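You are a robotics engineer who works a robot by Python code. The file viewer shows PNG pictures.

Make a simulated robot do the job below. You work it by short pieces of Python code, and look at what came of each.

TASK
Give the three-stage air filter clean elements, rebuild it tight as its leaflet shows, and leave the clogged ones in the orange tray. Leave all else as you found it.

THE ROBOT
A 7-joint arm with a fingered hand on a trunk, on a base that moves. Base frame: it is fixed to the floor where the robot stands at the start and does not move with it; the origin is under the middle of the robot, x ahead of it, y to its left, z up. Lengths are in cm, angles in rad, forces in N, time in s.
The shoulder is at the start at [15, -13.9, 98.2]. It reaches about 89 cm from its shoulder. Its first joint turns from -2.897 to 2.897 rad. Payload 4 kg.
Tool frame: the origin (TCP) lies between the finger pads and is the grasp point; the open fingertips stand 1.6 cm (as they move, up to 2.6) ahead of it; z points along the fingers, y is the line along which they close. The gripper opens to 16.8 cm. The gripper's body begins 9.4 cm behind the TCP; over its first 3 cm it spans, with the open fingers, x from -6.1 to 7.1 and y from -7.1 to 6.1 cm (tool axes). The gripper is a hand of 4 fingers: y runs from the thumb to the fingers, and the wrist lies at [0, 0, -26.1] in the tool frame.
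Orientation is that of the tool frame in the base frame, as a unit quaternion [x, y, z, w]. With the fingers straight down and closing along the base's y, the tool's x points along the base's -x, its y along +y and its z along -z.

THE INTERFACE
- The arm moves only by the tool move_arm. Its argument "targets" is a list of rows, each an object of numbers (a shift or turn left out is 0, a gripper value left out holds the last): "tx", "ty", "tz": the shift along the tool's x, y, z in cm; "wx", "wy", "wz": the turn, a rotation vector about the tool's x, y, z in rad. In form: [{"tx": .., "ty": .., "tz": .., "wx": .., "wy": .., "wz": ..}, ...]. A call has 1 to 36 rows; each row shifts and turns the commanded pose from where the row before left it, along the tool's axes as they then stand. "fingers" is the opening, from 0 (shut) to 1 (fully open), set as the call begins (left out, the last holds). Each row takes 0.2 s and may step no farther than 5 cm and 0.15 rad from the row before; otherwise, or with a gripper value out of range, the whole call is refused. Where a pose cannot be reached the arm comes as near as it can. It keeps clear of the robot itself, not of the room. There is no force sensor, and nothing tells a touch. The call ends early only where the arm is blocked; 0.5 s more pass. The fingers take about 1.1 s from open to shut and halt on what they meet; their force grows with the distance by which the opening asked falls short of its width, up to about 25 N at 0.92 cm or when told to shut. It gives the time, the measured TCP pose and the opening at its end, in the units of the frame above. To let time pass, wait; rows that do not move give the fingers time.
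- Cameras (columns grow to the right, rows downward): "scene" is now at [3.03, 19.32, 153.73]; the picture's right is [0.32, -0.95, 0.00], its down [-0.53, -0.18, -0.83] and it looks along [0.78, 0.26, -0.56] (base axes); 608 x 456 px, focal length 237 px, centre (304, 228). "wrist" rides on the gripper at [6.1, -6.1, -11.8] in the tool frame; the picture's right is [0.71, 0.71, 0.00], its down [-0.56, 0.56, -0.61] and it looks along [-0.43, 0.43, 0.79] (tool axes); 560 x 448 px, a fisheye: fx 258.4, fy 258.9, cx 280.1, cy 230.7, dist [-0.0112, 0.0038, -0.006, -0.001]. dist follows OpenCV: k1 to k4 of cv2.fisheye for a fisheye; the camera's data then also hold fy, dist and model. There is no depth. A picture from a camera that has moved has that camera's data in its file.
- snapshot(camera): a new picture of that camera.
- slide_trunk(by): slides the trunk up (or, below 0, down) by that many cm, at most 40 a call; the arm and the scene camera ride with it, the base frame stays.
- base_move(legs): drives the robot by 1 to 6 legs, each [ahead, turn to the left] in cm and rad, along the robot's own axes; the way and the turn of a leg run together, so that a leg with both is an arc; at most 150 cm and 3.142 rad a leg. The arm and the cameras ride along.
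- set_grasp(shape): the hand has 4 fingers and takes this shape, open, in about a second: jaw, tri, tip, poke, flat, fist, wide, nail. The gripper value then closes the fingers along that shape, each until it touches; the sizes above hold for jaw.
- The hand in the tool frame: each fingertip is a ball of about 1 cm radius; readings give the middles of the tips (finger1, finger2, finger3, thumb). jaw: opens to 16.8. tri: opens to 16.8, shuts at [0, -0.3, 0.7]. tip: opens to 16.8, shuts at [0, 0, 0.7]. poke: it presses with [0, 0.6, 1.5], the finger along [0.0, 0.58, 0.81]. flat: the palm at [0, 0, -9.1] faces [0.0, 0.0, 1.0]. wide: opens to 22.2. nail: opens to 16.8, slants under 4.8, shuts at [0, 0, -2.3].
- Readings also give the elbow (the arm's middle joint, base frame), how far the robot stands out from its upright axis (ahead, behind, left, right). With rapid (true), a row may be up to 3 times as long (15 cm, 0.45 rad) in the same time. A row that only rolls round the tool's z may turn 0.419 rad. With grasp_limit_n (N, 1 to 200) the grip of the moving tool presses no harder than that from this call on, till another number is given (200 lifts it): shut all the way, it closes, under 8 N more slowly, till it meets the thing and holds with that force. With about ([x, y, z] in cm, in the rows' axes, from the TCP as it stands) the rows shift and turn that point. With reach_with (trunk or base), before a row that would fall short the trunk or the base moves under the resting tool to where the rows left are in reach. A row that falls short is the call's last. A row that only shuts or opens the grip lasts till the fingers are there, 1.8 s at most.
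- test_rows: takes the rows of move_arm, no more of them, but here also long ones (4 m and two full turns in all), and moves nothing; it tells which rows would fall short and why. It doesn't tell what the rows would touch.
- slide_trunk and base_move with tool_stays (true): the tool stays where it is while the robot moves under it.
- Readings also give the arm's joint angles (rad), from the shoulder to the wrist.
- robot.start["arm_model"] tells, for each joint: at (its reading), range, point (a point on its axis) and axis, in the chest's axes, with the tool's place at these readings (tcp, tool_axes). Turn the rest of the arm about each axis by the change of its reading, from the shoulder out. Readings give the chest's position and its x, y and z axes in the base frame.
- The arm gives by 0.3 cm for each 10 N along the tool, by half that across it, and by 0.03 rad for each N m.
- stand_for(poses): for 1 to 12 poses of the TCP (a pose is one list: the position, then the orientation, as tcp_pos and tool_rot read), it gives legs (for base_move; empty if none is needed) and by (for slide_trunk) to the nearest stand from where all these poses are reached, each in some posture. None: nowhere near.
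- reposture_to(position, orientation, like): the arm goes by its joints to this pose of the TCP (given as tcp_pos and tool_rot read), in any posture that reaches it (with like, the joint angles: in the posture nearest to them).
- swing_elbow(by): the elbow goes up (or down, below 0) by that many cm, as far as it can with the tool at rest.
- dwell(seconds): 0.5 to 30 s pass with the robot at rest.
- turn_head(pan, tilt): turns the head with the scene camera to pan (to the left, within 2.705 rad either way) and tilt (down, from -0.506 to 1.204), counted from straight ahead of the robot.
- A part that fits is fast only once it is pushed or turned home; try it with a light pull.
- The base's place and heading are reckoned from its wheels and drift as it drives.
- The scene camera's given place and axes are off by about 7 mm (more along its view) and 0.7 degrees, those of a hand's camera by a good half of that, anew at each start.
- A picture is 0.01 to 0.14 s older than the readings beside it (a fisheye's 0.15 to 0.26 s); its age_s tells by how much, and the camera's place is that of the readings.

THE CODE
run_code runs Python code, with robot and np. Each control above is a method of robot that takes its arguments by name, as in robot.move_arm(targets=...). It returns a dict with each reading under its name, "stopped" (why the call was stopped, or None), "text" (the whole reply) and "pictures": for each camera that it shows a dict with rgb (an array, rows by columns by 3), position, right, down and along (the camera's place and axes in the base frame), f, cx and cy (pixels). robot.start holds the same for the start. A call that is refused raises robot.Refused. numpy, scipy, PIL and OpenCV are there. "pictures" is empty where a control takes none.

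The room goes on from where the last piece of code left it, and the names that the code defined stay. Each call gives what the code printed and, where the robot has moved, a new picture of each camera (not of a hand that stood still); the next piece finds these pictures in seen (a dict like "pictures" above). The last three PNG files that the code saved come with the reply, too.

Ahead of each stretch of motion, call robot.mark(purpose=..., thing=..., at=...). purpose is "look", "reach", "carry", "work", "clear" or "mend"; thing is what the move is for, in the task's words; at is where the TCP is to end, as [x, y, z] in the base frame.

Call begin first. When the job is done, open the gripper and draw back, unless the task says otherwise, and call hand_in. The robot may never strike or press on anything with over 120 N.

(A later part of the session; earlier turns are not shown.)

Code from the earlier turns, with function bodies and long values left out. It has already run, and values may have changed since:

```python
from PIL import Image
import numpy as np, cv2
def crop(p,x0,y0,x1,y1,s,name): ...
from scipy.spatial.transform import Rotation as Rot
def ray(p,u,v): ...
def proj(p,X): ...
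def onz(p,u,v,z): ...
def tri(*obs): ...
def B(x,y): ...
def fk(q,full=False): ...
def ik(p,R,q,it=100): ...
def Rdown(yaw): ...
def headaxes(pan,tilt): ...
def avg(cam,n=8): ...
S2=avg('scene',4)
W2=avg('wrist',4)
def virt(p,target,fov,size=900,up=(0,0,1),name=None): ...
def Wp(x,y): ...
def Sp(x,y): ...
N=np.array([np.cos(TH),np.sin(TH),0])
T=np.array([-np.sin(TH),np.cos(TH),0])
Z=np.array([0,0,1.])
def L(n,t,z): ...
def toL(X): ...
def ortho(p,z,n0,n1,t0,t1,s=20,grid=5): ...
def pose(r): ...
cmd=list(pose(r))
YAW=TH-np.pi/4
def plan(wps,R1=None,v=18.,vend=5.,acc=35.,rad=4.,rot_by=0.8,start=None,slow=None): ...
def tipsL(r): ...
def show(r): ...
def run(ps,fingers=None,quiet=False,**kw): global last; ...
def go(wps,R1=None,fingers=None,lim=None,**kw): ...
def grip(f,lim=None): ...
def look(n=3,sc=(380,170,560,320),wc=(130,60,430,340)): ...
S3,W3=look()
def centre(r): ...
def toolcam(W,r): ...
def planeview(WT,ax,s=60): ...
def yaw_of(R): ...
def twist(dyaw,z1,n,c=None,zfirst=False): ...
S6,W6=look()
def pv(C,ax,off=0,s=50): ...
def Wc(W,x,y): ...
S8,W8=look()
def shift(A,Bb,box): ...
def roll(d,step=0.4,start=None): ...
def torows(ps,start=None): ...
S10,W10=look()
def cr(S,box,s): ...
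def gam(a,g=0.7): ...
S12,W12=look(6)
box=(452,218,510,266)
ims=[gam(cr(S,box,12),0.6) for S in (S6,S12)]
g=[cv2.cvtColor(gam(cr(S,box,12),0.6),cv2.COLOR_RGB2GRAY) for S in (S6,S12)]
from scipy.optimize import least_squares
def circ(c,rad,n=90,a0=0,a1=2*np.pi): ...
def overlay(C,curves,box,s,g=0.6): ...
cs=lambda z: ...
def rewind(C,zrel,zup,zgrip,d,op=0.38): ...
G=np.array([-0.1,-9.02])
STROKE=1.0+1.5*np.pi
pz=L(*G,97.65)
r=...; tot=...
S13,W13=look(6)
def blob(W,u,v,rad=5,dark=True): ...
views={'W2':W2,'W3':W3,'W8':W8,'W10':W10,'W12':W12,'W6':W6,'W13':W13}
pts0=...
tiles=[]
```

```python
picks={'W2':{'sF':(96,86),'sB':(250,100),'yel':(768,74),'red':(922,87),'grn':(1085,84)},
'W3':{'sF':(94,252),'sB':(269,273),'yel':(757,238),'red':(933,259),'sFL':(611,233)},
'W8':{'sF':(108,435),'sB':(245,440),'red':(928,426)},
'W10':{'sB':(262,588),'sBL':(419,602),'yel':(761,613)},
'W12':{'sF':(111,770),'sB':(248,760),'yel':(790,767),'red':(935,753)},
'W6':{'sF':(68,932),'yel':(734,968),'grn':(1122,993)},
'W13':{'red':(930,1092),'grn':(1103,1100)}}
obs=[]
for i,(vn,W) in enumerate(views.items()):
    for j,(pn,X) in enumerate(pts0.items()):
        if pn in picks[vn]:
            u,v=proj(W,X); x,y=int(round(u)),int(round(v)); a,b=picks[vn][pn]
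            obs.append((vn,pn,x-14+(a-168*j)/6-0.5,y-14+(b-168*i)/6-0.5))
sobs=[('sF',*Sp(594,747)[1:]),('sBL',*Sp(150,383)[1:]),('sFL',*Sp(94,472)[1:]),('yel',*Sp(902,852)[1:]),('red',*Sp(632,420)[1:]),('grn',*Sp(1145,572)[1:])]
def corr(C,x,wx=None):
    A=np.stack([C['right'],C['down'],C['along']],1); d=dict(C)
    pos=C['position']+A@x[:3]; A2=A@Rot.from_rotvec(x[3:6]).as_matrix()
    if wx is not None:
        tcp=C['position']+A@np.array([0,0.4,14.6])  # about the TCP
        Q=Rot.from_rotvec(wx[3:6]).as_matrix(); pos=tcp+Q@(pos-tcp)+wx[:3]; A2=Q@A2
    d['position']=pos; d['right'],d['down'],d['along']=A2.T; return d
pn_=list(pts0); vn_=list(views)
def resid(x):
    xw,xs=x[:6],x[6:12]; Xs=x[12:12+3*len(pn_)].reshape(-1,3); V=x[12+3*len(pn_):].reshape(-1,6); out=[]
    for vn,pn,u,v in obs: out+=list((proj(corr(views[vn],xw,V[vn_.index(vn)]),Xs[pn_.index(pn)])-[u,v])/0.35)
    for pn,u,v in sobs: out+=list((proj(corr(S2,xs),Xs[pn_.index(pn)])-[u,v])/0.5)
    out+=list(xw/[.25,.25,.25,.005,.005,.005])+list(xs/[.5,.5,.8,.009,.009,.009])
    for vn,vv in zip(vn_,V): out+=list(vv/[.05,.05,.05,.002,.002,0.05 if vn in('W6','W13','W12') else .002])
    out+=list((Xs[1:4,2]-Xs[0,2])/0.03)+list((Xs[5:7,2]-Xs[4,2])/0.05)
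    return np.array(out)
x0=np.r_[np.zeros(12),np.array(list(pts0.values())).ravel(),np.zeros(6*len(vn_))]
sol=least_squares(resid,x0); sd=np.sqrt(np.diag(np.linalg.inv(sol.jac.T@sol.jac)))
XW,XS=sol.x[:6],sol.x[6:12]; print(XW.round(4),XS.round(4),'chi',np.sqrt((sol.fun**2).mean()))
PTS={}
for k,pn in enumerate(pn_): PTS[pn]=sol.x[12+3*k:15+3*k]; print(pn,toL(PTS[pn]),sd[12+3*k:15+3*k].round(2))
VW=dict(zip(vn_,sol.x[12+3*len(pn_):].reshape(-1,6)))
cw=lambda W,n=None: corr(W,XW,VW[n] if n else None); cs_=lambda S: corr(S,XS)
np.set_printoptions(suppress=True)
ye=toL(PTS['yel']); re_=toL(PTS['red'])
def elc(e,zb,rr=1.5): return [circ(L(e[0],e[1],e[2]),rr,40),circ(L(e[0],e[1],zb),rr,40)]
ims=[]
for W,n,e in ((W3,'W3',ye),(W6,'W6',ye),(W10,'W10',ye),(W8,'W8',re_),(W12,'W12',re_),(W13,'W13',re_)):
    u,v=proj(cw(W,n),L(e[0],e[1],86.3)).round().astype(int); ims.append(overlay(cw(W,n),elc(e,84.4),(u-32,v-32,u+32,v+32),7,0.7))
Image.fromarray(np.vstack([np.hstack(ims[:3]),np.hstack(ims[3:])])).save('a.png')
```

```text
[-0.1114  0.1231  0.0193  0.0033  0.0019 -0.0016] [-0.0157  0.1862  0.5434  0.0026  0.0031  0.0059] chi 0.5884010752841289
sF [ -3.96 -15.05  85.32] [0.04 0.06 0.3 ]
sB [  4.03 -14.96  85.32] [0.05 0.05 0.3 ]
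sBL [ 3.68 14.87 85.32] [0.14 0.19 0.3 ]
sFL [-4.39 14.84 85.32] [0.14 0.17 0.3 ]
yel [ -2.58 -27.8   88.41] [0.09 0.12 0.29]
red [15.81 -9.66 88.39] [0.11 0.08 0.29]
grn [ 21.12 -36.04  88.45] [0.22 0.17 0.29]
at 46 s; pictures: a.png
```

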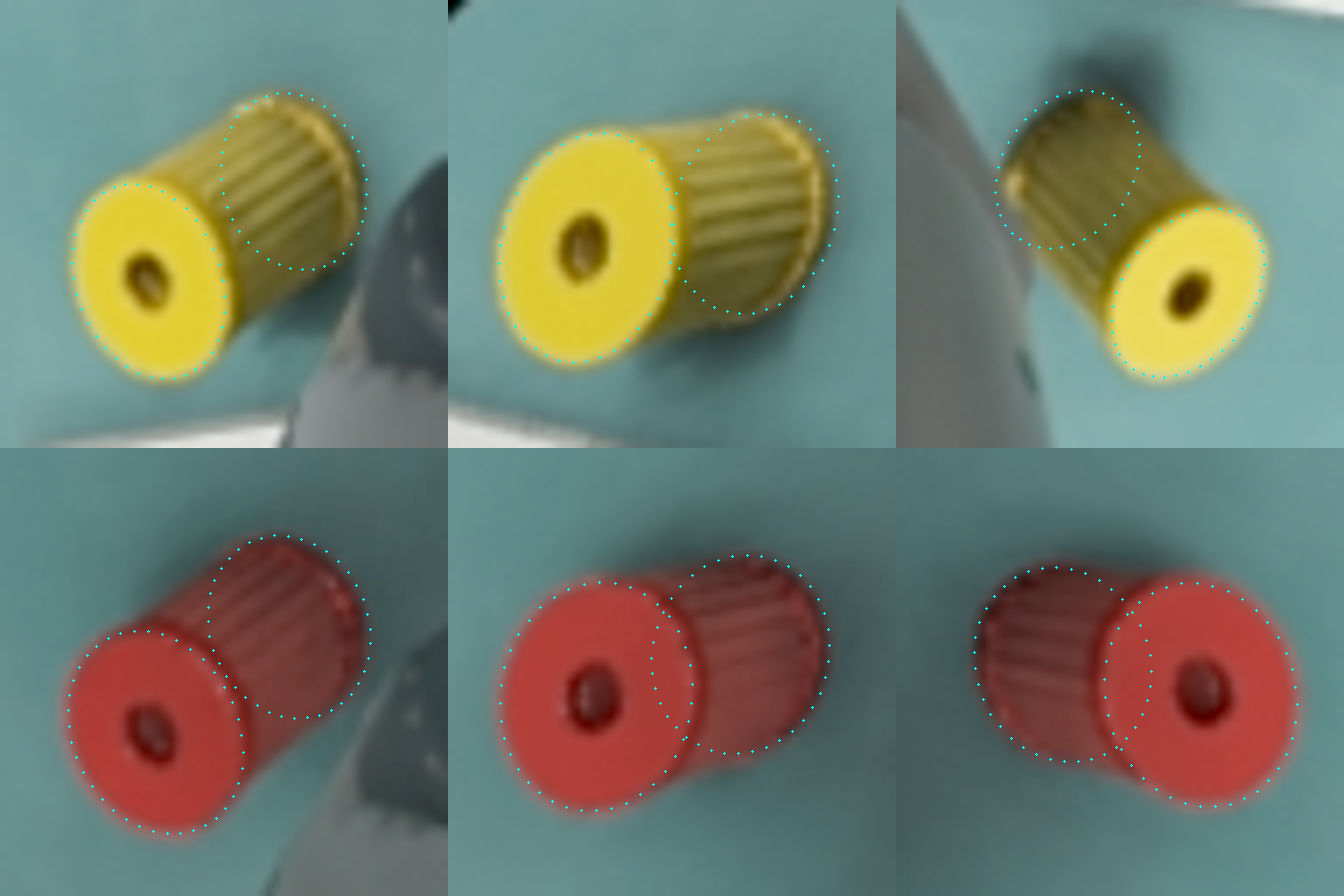

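```python
PB={'G':np.array([9.,-39.]),'R':np.array([9.,-30.]),'Y':np.array([9.,-21.])}
RB=Rdown(YAW-np.pi)
robot.mark(purpose='carry',thing='bowl of the green (carbon) stage',at=L(*PB['G'],92.4).tolist())
ps=plan([L(*G,108),L(*PB['G'],104),L(*PB['G'],92.5)],RB,v=22,rad=[3,7],rot_by=(0.3,0.8),slow=(1,1.0,4),vend=3)
print(len(ps),robot.test_rows(targets=torows(ps))['text'])
r=run(ps); centre(r)
S14,W14=look(4,sc=(380,170,608,330))
```

```text
16 every row is in reach
fingertips at the last pose, as now bent (base frame): [[84.1, -10.0, 91.9], [79.9, -11.8, 92.0], [78.0, -7.4, 92.0], [82.4, -5.7, 92.1]]
t 49.1 stop None | tcpL [  9.23 -38.93  92.49] err [ 0.23  0.07 -0.01] rot err [ 0.    -0.     0.002] w 5.06 q [ 0.54  0.15  0.44  1.61 -0.    1.1   1.7 ] trunk 4.4
tips [[3.21, -0.02, 0.69], [-0.01, 3.22, 0.57], [-3.43, -0.05, 0.62], [-0.02, -3.28, 0.46]] centre tool [-0.11 -0.03  0.58] L [  9.17 -38.83  91.9 ] r 2.29
at 49 s; pictures: scene, wrist, a.png, b.png
```

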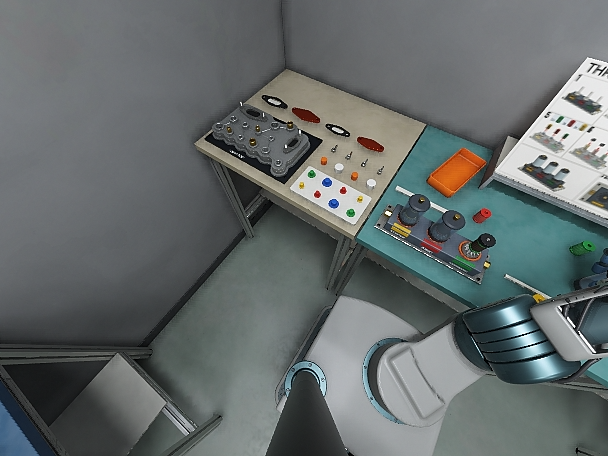

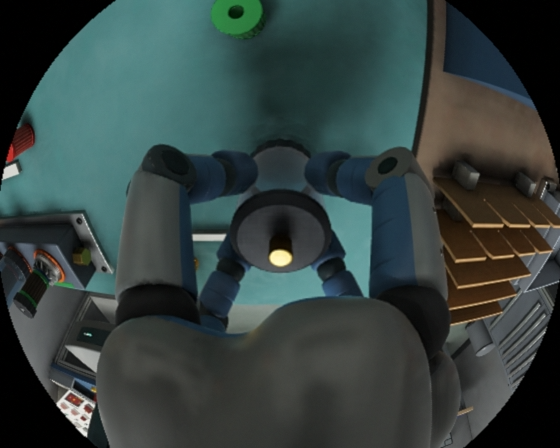

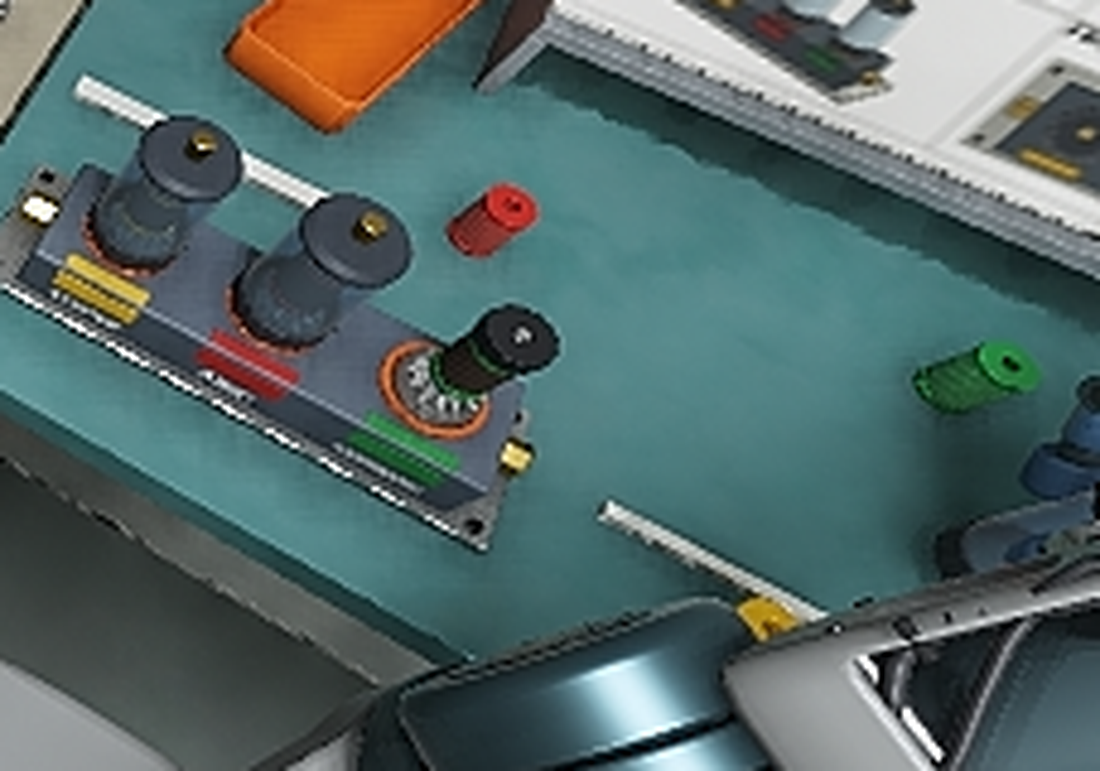

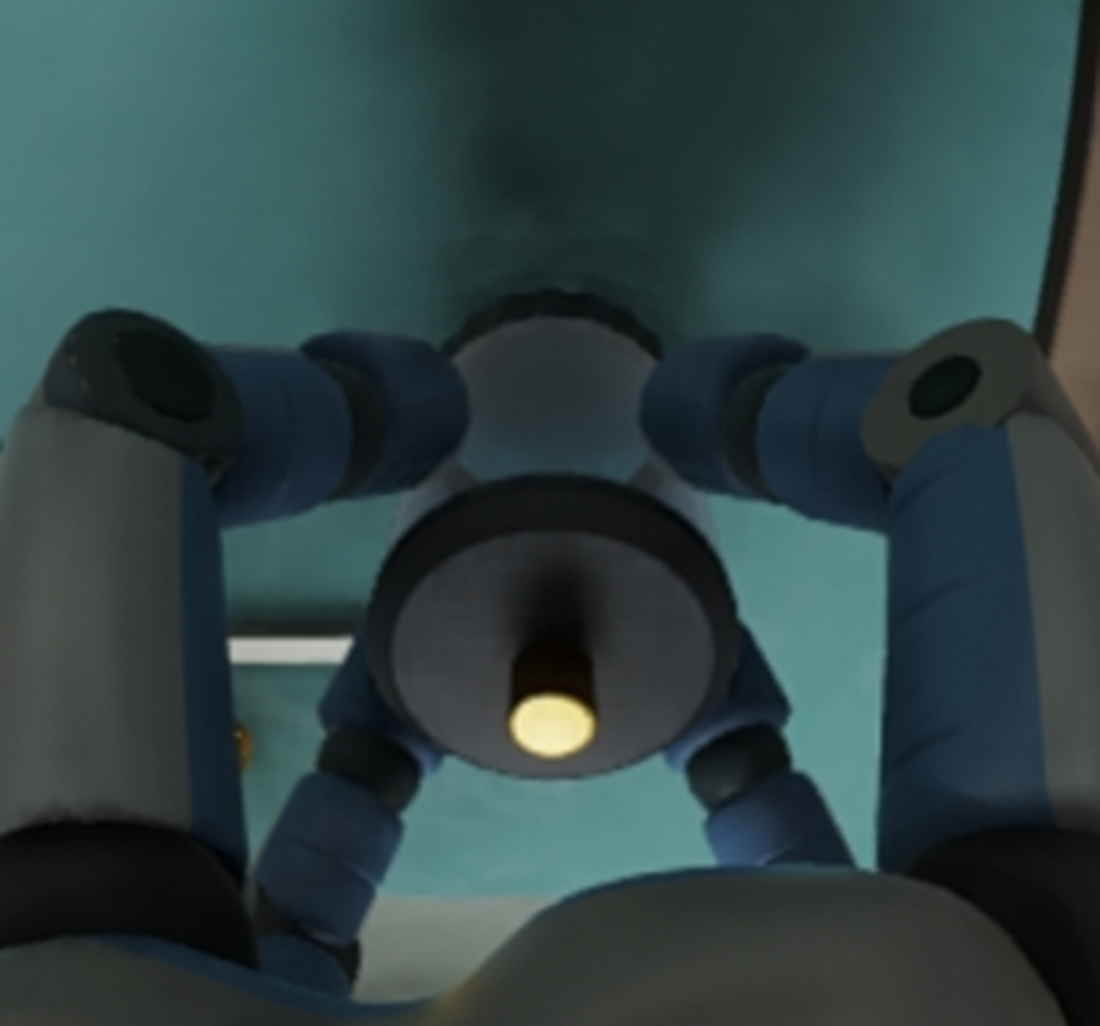

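```python
def touch_down(C,z0,step=0.35,thr=0.14,nmax=3):
    z=z0
    for k in range(nmax):
        z-=step; r=run([(L(*C,z),cmd[1])])
        if r['tcp_pos'][2]-z>thr: break
    return r
r=touch_down(PB['G'],92.5)
S14=avg('scene',12)
Image.fromarray(gam(cr(S14,(450,220,510,270),18),0.7)).save('a.png')
u,v=proj(cw(W14),L(0,-9,92)); print(u,v)
virt(cw(W14),L(0,-9,92),0.4,900,name='b.png');
```

```text
t 49.6 stop None | tcpL [  9.16 -39.    92.43] err [0.16 0.   0.28] rot err [ 0.    -0.     0.002] w 5.06 q [ 0.54  0.15  0.44  1.61 -0.    1.09  1.7 ] trunk 4.4
38.19254062181017 281.5059475636525
at 50 s; pictures: scene, wrist, a.png, b.png
```

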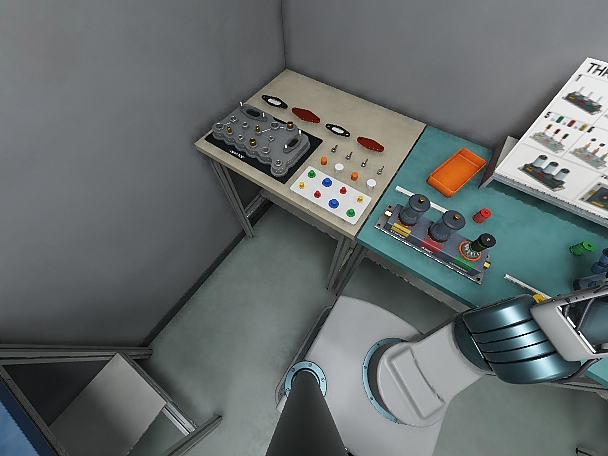

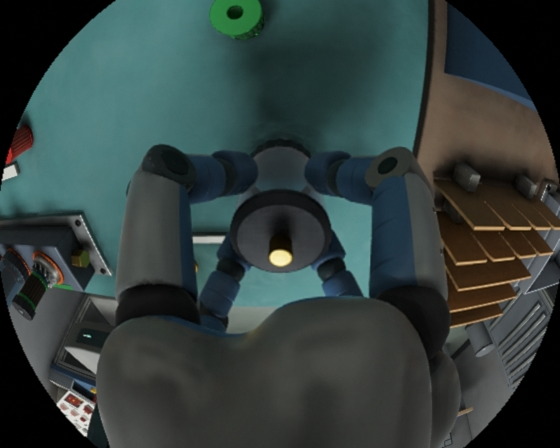

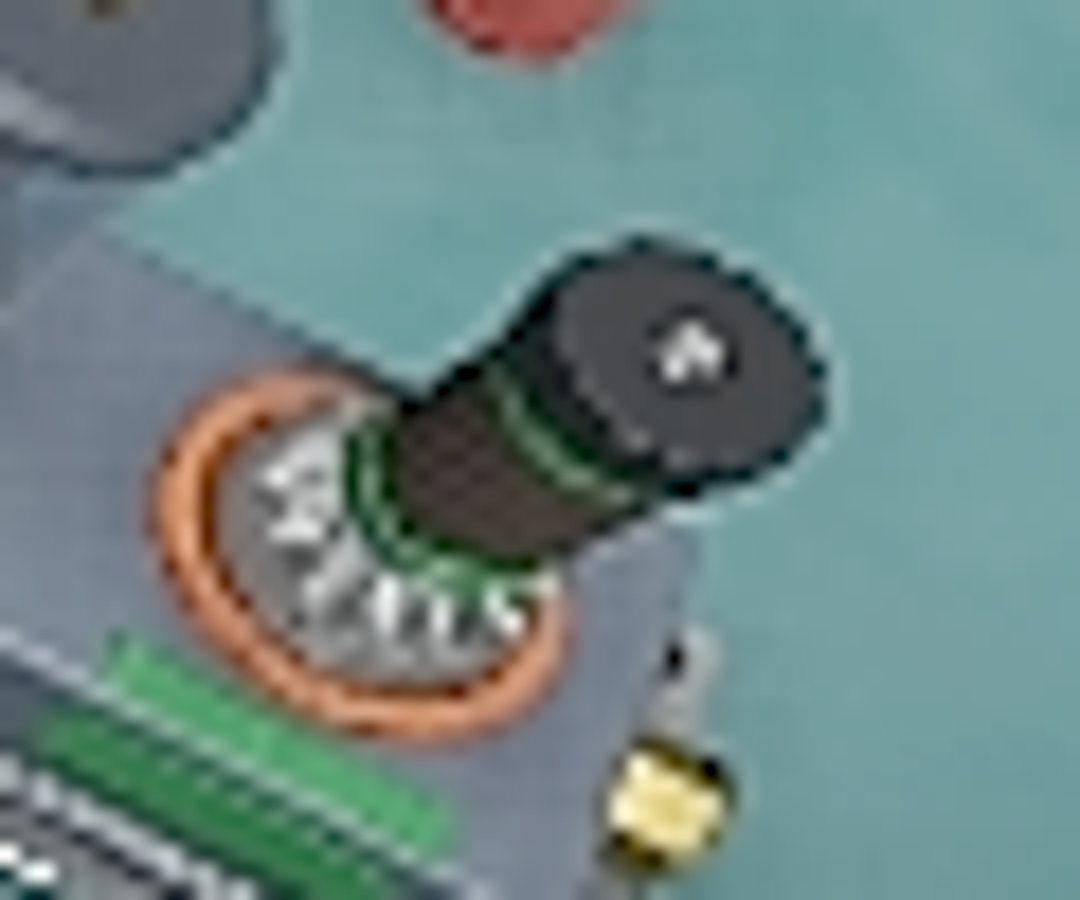

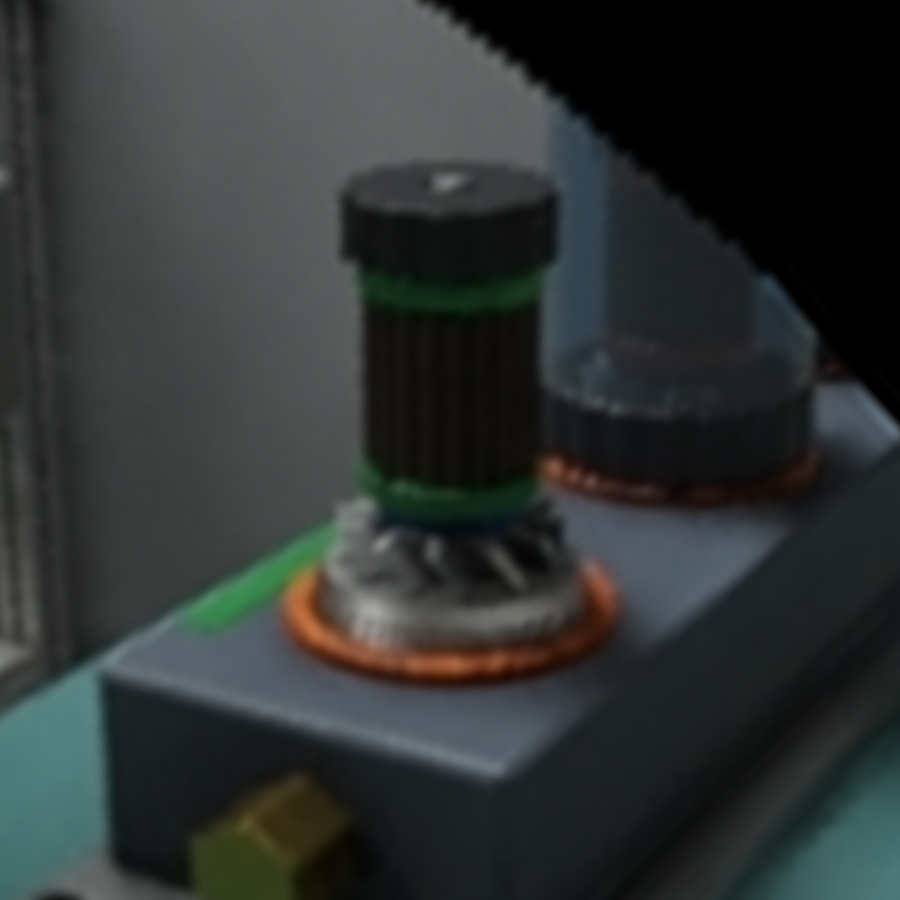

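```python
def cwp(W,n,u,v): return (cw(W,n),u,v)
print('red knob',toL(tri(Wc(cw(W13,'W13'),90,173),(cw(W2,'W2'),*Wp(808,586)[1:]),(cs_(S2),*Sp(486,434)[1:]))[0]))
ims=[]
for W,n,c in ((W13,'W13',(-0.16,-0.03)),(W2,'W2',(-0.16,-0.03)),(W3,'W3',(-0.28,8.95)),(W10,'W10',(-0.28,8.95)),(W2,'W2',(-0.28,8.95)),(W3,'W3',(-0.04,-9.0))):
    u,v=proj(cw(W,n),L(*c,98)).round().astype(int)
    ims.append(overlay(cw(W,n),[circ(L(*c,98.1),2.28,60),circ(L(*c,99.35),0.58,30),circ(L(*c,97.6),2.7,60)],(u-56,v-56,u+56,v+56),4,0.6))
Image.fromarray(np.vstack([np.hstack(ims[:3]),np.hstack(ims[3:])])).save('a.png')
Rr=np.array([-0.16,-0.03])
for y0 in (-3.6,-3.7,-3.8):
    ps=plan([L(*PB['G'],102.5),L(*Rr,102.5),L(*Rr,96.7)],Rdown(YAW+y0),v=25,rad=[5,3.5],rot_by=(0.25,0.75),vend=5)
    for d in (6.3,6.4):
        pp=ps+roll(d,start=ps[-1]); print(y0,d,len(ps),len(pp),robot.test_rows(targets=torows(pp))['text'].split('\n')[0])
```

```text
red knob [-0.2   0.02 99.08]
-3.6 6.3 14 30 every row is in reach
-3.6 6.4 14 30 every row is in reach
-3.7 6.3 14 30 every row is in reach
-3.7 6.4 14 30 every row is in reach
-3.8 6.3 14 30 every row is in reach
-3.8 6.4 14 30 every row is in reach
at 50 s; pictures: scene, wrist, a.png
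```

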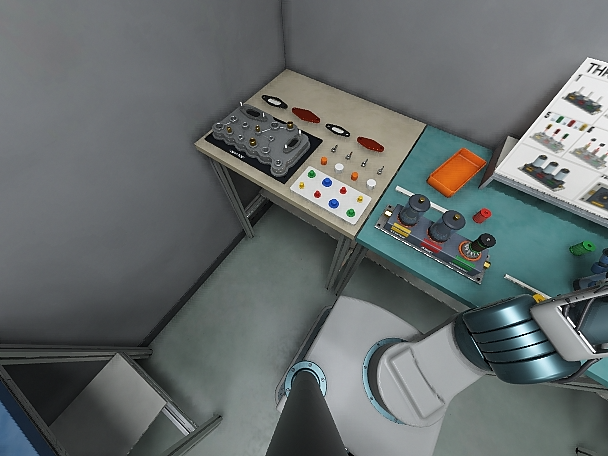

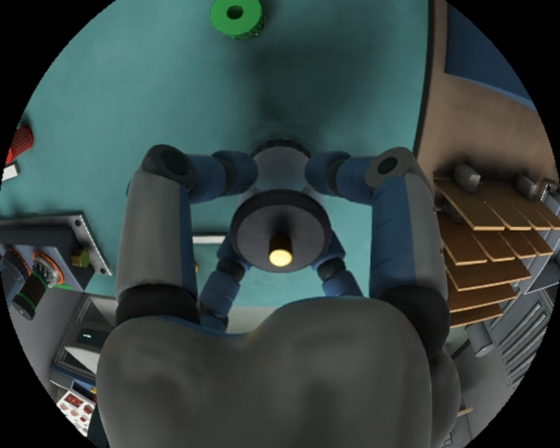

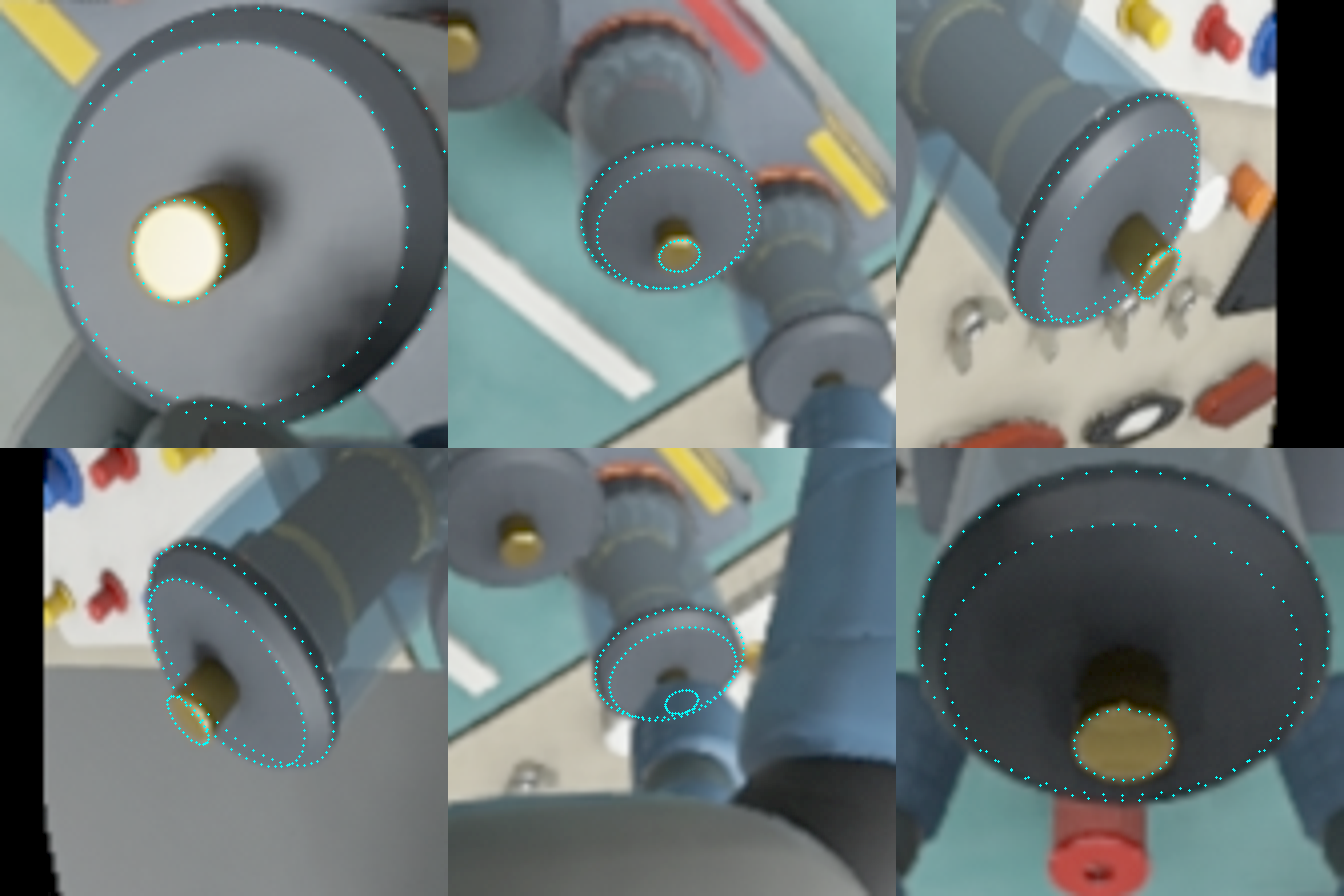

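```python
AXS={'G':np.array([-0.04,-9.0]),'R':np.array([-0.16,-0.02]),'Y':np.array([-0.28,8.97])}
OFF=np.array([0.1,0.0])
NAME={'G':'green (carbon) stage','R':'red (fine) stage','Y':'yellow (coarse) stage'}
PARK={'G':(np.array([9.1,-38.9]),92.45)}
def release(thing,op,dz=0.0):
    p=cmd[0]+dz*Z
    robot.mark(purpose='clear',thing=thing,at=p.tolist())
    return run([(p,cmd[1]),(p,cmd[1])],op,quiet=True)
release('bowl of the '+NAME['G'],0.385,0.25)
C=AXS['R']-OFF
robot.mark(purpose='reach',thing='bowl of the '+NAME['R'],at=L(*C,96.6).tolist())
ps=plan([L(*PB['G'],103),L(*C,103),L(*C,96.6)],Rdown(YAW-3.7),v=25,rad=[5,3.5],rot_by=(0.25,0.7),vend=4,slow=(0,2.5,6))
r=run(ps)
S15,W15=look(3)
```

```text
t 54.7 stop None | tcpL [-0.06 -0.02 96.55] err [ 0.2   0.   -0.05] rot err [ 0.001 -0.004 -0.001] w 6.39 q [-0.38  0.47 -0.31  2.35 -0.01  1.1   2.87] trunk 4.4
at 55 s; pictures: scene, wrist, a.png, b.png
```

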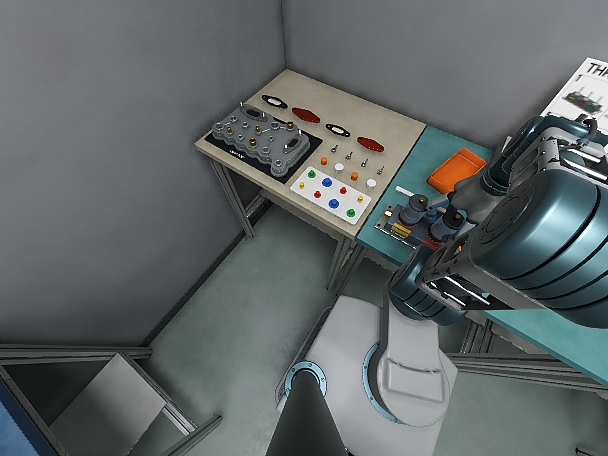

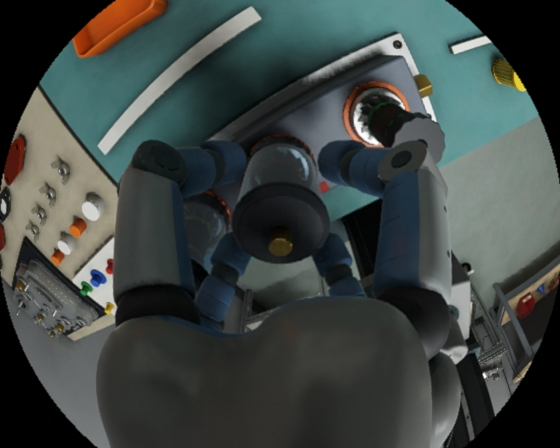

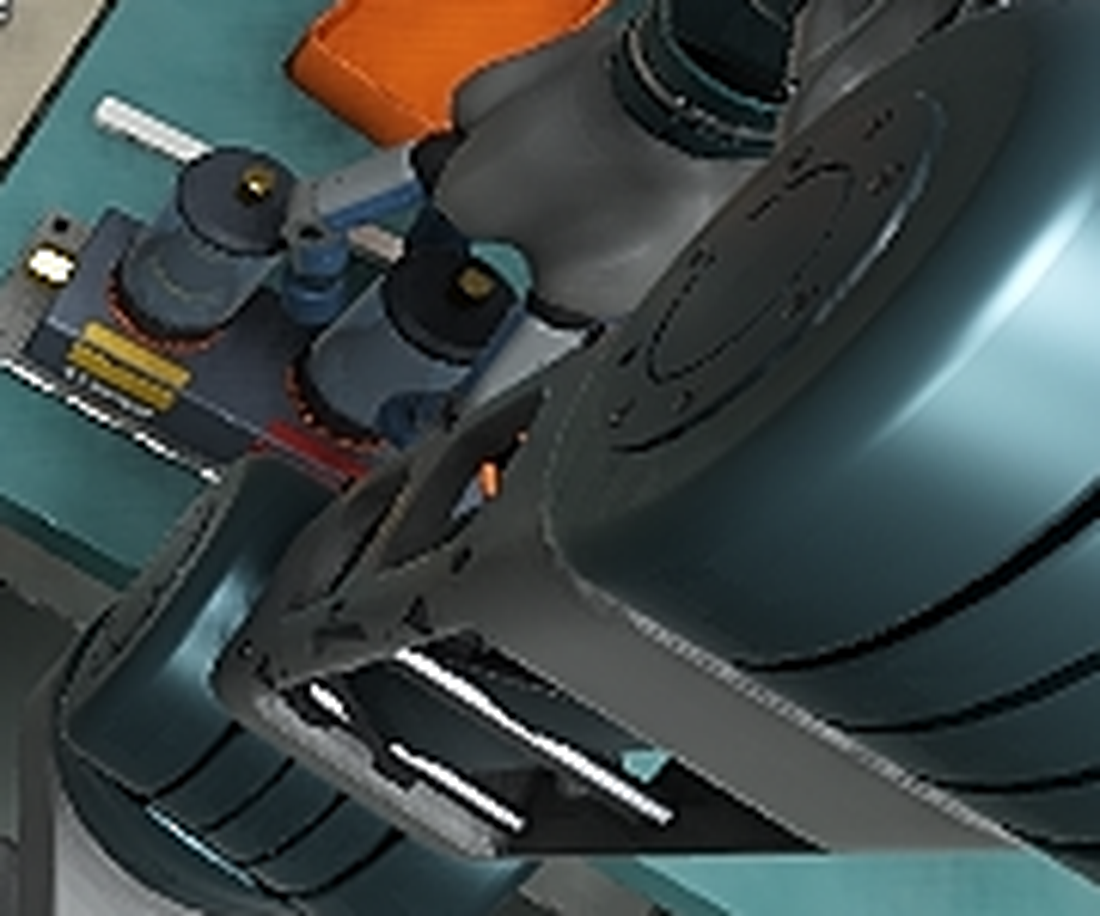

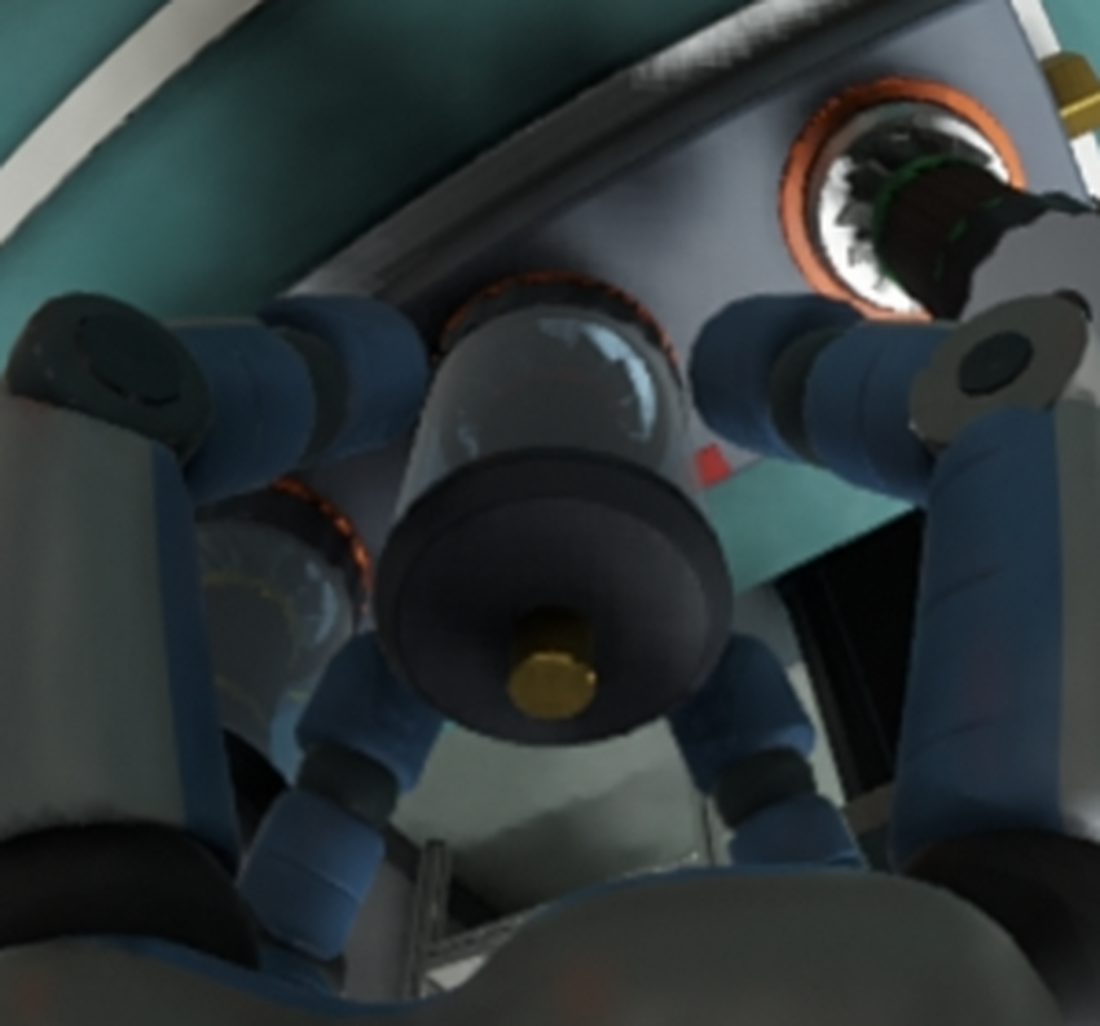

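```python
def stroke(C,z,d,step=0.4,soft=True):
    p=L(*C,z); ps=[] if np.linalg.norm(p-cmd[0])<1e-6 else [(p,cmd[1])]
    s=np.sign(d); st=(p,cmd[1])
    if soft:
        ps+=roll(s*0.2,start=st); st=ps[-1]; d-=s*0.2
    ps+=roll(d,step,start=st)
    t=robot.test_rows(targets=torows(ps))['text']; assert t.startswith('every'),t
    return run(ps)
robot.mark(purpose='work',thing='bowl of the '+NAME['R'],at=L(*C,97.4).tolist())
r=grip(0.0); centre(r)
r=stroke(C,96.75,6.42)
r=rewind(C,96.75,98.3,96.8,-6.42,0.375); centre(r)
r=stroke(C,97.35,6.42); centre(r)
S16,W16=look(3)
```

```text
t 55.8 stop None | tcpL [-0.01 -0.01 96.56] err [ 0.25  0.01 -0.04] rot err [ 0.001 -0.004 -0.001] w 4.91 q [-0.38  0.47 -0.31  2.35 -0.    1.1   2.87] trunk 4.4
tips [[3.33, 0.03, 0.66], [0.04, 3.35, 0.58], [-3.36, -0.03, 0.73], [0.0, -3.32, 0.6]] centre tool [-0.02  0.02  0.64] L [-0.03  0.01 95.92] r 2.34
t 59.9 stop None | tcpL [-0.09  0.06 96.72] err [ 0.17  0.08 -0.03] rot err [-0.    -0.003  0.004] w 4.95 q [ 0.52 -1.01 -0.15  2.2   0.01  1.09 -2.99] trunk 4.4
t 66.7 stop None | tcpL [-0.26  0.11 96.73] err [ 0.    0.13 -0.07] rot err [ 0.001 -0.002 -0.001] w 4.95 q [-0.41  0.51 -0.3   2.33 -0.    1.11  2.85] trunk 4.4
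tips [[3.48, 0.02, 0.68], [0.08, 3.33, 0.59], [-3.2, 0.03, 0.67], [-0.04, -3.41, 0.59]] centre tool [ 0.14 -0.04  0.63] L [-0.19 -0.02 96.1 ] r 2.36
t 70.8 stop None | tcpL [-0.14 -0.05 97.38] err [ 0.12 -0.03  0.03] rot err [ 0.004  0.001 -0.003] w 4.94 q [ 0.52 -1.01 -0.16  2.17 -0.    1.12 -2.98] trunk 4.4
tips [[3.48, 0.02, 0.68], [0.0, 3.19, 0.63], [-3.16, 0.0, 0.57], [-0.01, -3.34, 0.6]] centre tool [ 0.16 -0.07  0.62] L [-0.01 -0.17 96.76] r 2.3
at 71 s; pictures: scene, wrist, a.png, b.png
```

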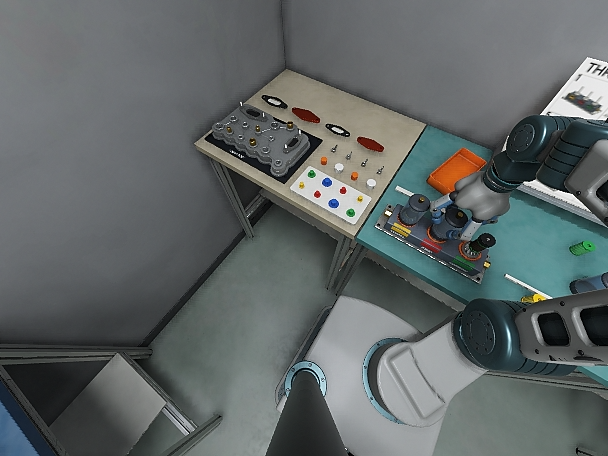

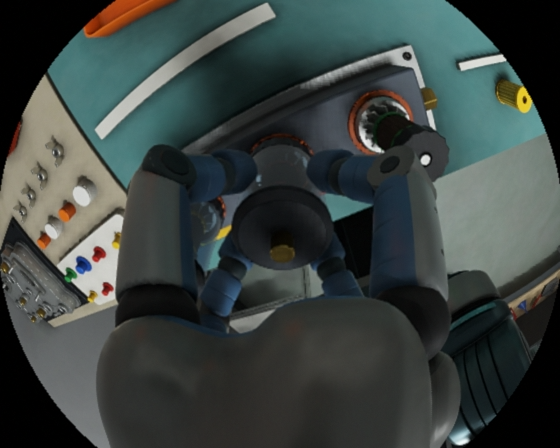

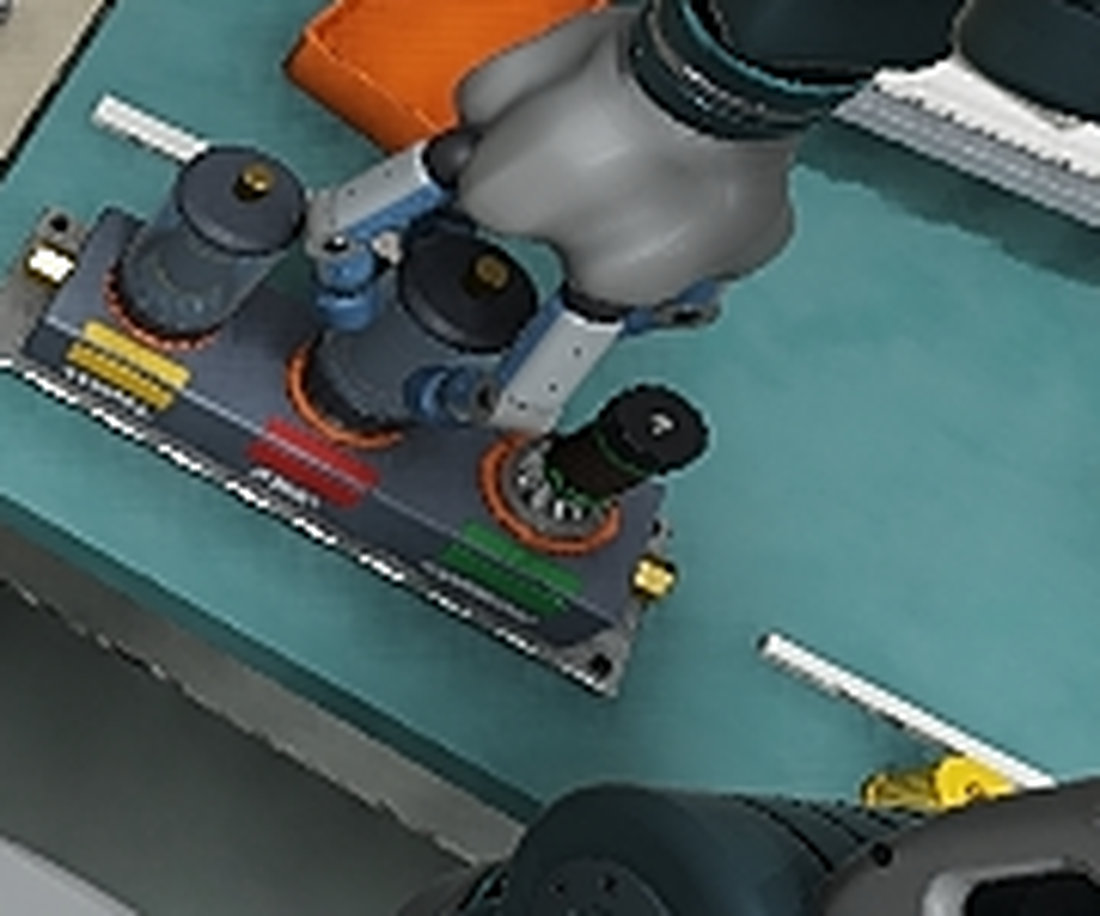

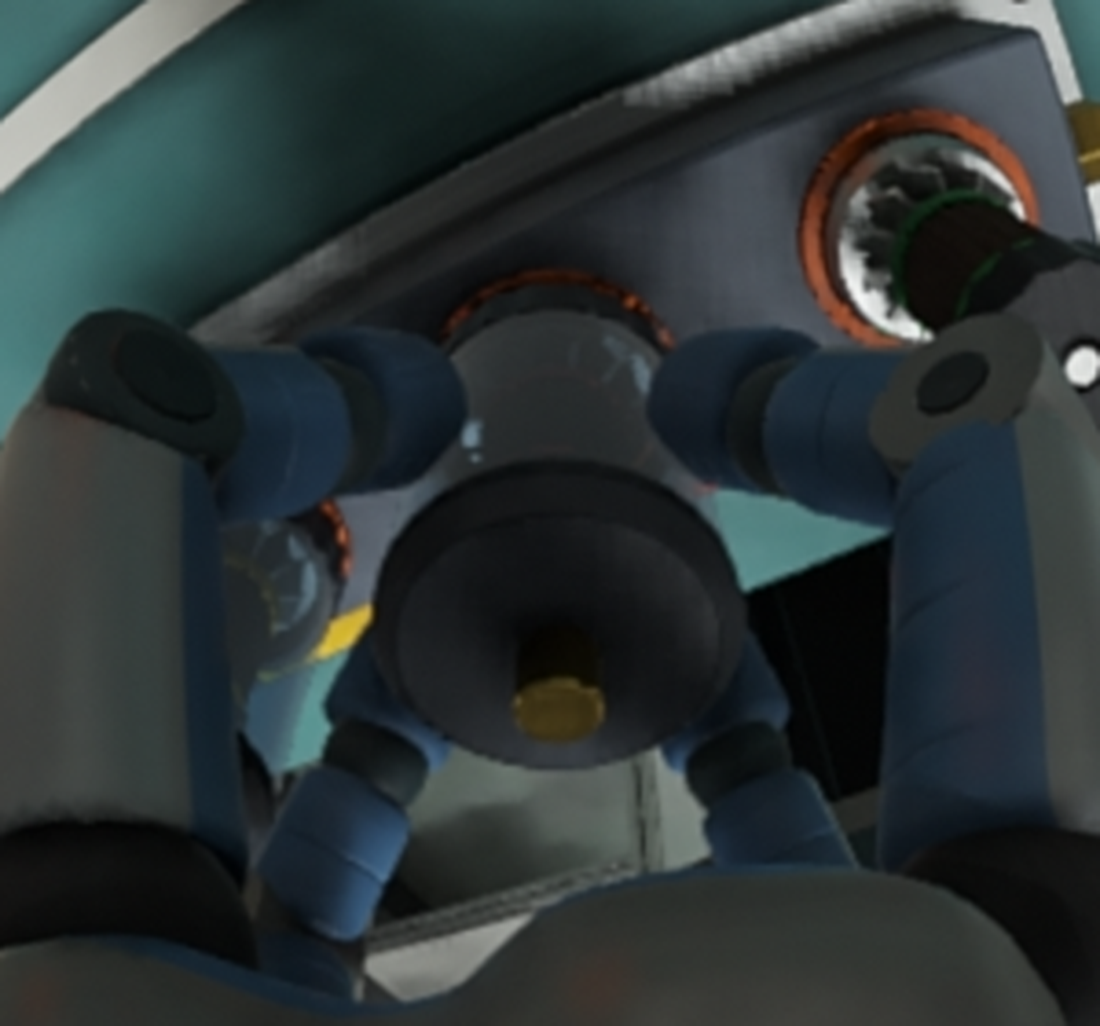

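```python
yawrel=2.72   # unwrapped yaw of the hand against YAW
def path(wps,y1=None,rot_by=(0.25,0.8),wmax=0.36,**kw):
    """smooth path with an unwrapped roll to y1 on the way"""
    y0=yawrel; y1=y0 if y1 is None else y1
    v=kw.pop('v',24.)
    while True:
        ps=plan(wps,None,v=v,**kw); n=len(ps)
        f=np.clip((np.arange(n+1)/n-rot_by[0])/(rot_by[1]-rot_by[0]),0,1)
        g=0.5*f+0.5*(3*f**2-2*f**3)
        if np.abs(np.diff(g)).max()*abs(y1-y0)<=wmax or v<4: break
        v*=0.93
    return [(p,Rdown(YAW+y0+(y1-y0)*gg)) for (p,_),gg in zip(ps,g[1:])],np.abs(np.diff(g)).max()*abs(y1-y0)>0.145,y1
def fly(wps,y1=None,fingers=None,lim=None,dry=False,quiet=False,**kw):
    global yawrel
    ps,rapid,y1=path(wps,y1,**kw)
    t=robot.test_rows(targets=torows(ps))['text']
    if dry: print(len(ps),rapid,t); print(np.array([toL(p) for p,_ in ps])); return
    assert t.startswith('every'),t
    ex={}
    if rapid: ex['rapid']=True
    if lim is not None: ex['grasp_limit_n']=lim
    r=run(ps,fingers,quiet=quiet,**ex); yawrel=y1
    return r
print(Rot.from_matrix(cmd[1]@Rdown(YAW+yawrel).T).as_rotvec())
robot.mark(purpose='carry',thing='bowl of the '+NAME['R'],at=L(*PB['R'],92.2).tolist())
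r=fly([L(*C,108.5),L(*PB['R'],106),L(*PB['R'],92.15)],0.0,rad=[3,6],rot_by=(0.17,0.72),slow=(1,1.0,4),vend=3)
centre(r)
S17,W17=look(3,sc=(380,170,608,330))
```

```text
[-0.  0. -0.]
t 74.9 stop None | tcpL [  9.08 -29.97  92.23] err [0.08 0.03 0.08] rot err [-0.002 -0.003 -0.   ] w 4.98 q [ 0.65 -0.2   0.27  1.86 -0.    1.01 -1.2 ] trunk 4.4
tips [[3.26, 0.01, 0.74], [0.0, 3.19, 0.63], [-3.16, 0.0, 0.57], [-0.01, -3.34, 0.6]] centre tool [ 0.05 -0.08  0.64] L [  9.   -29.99  91.59] r 2.24
at 75 s; pictures: scene, wrist, a.png, b.png
```

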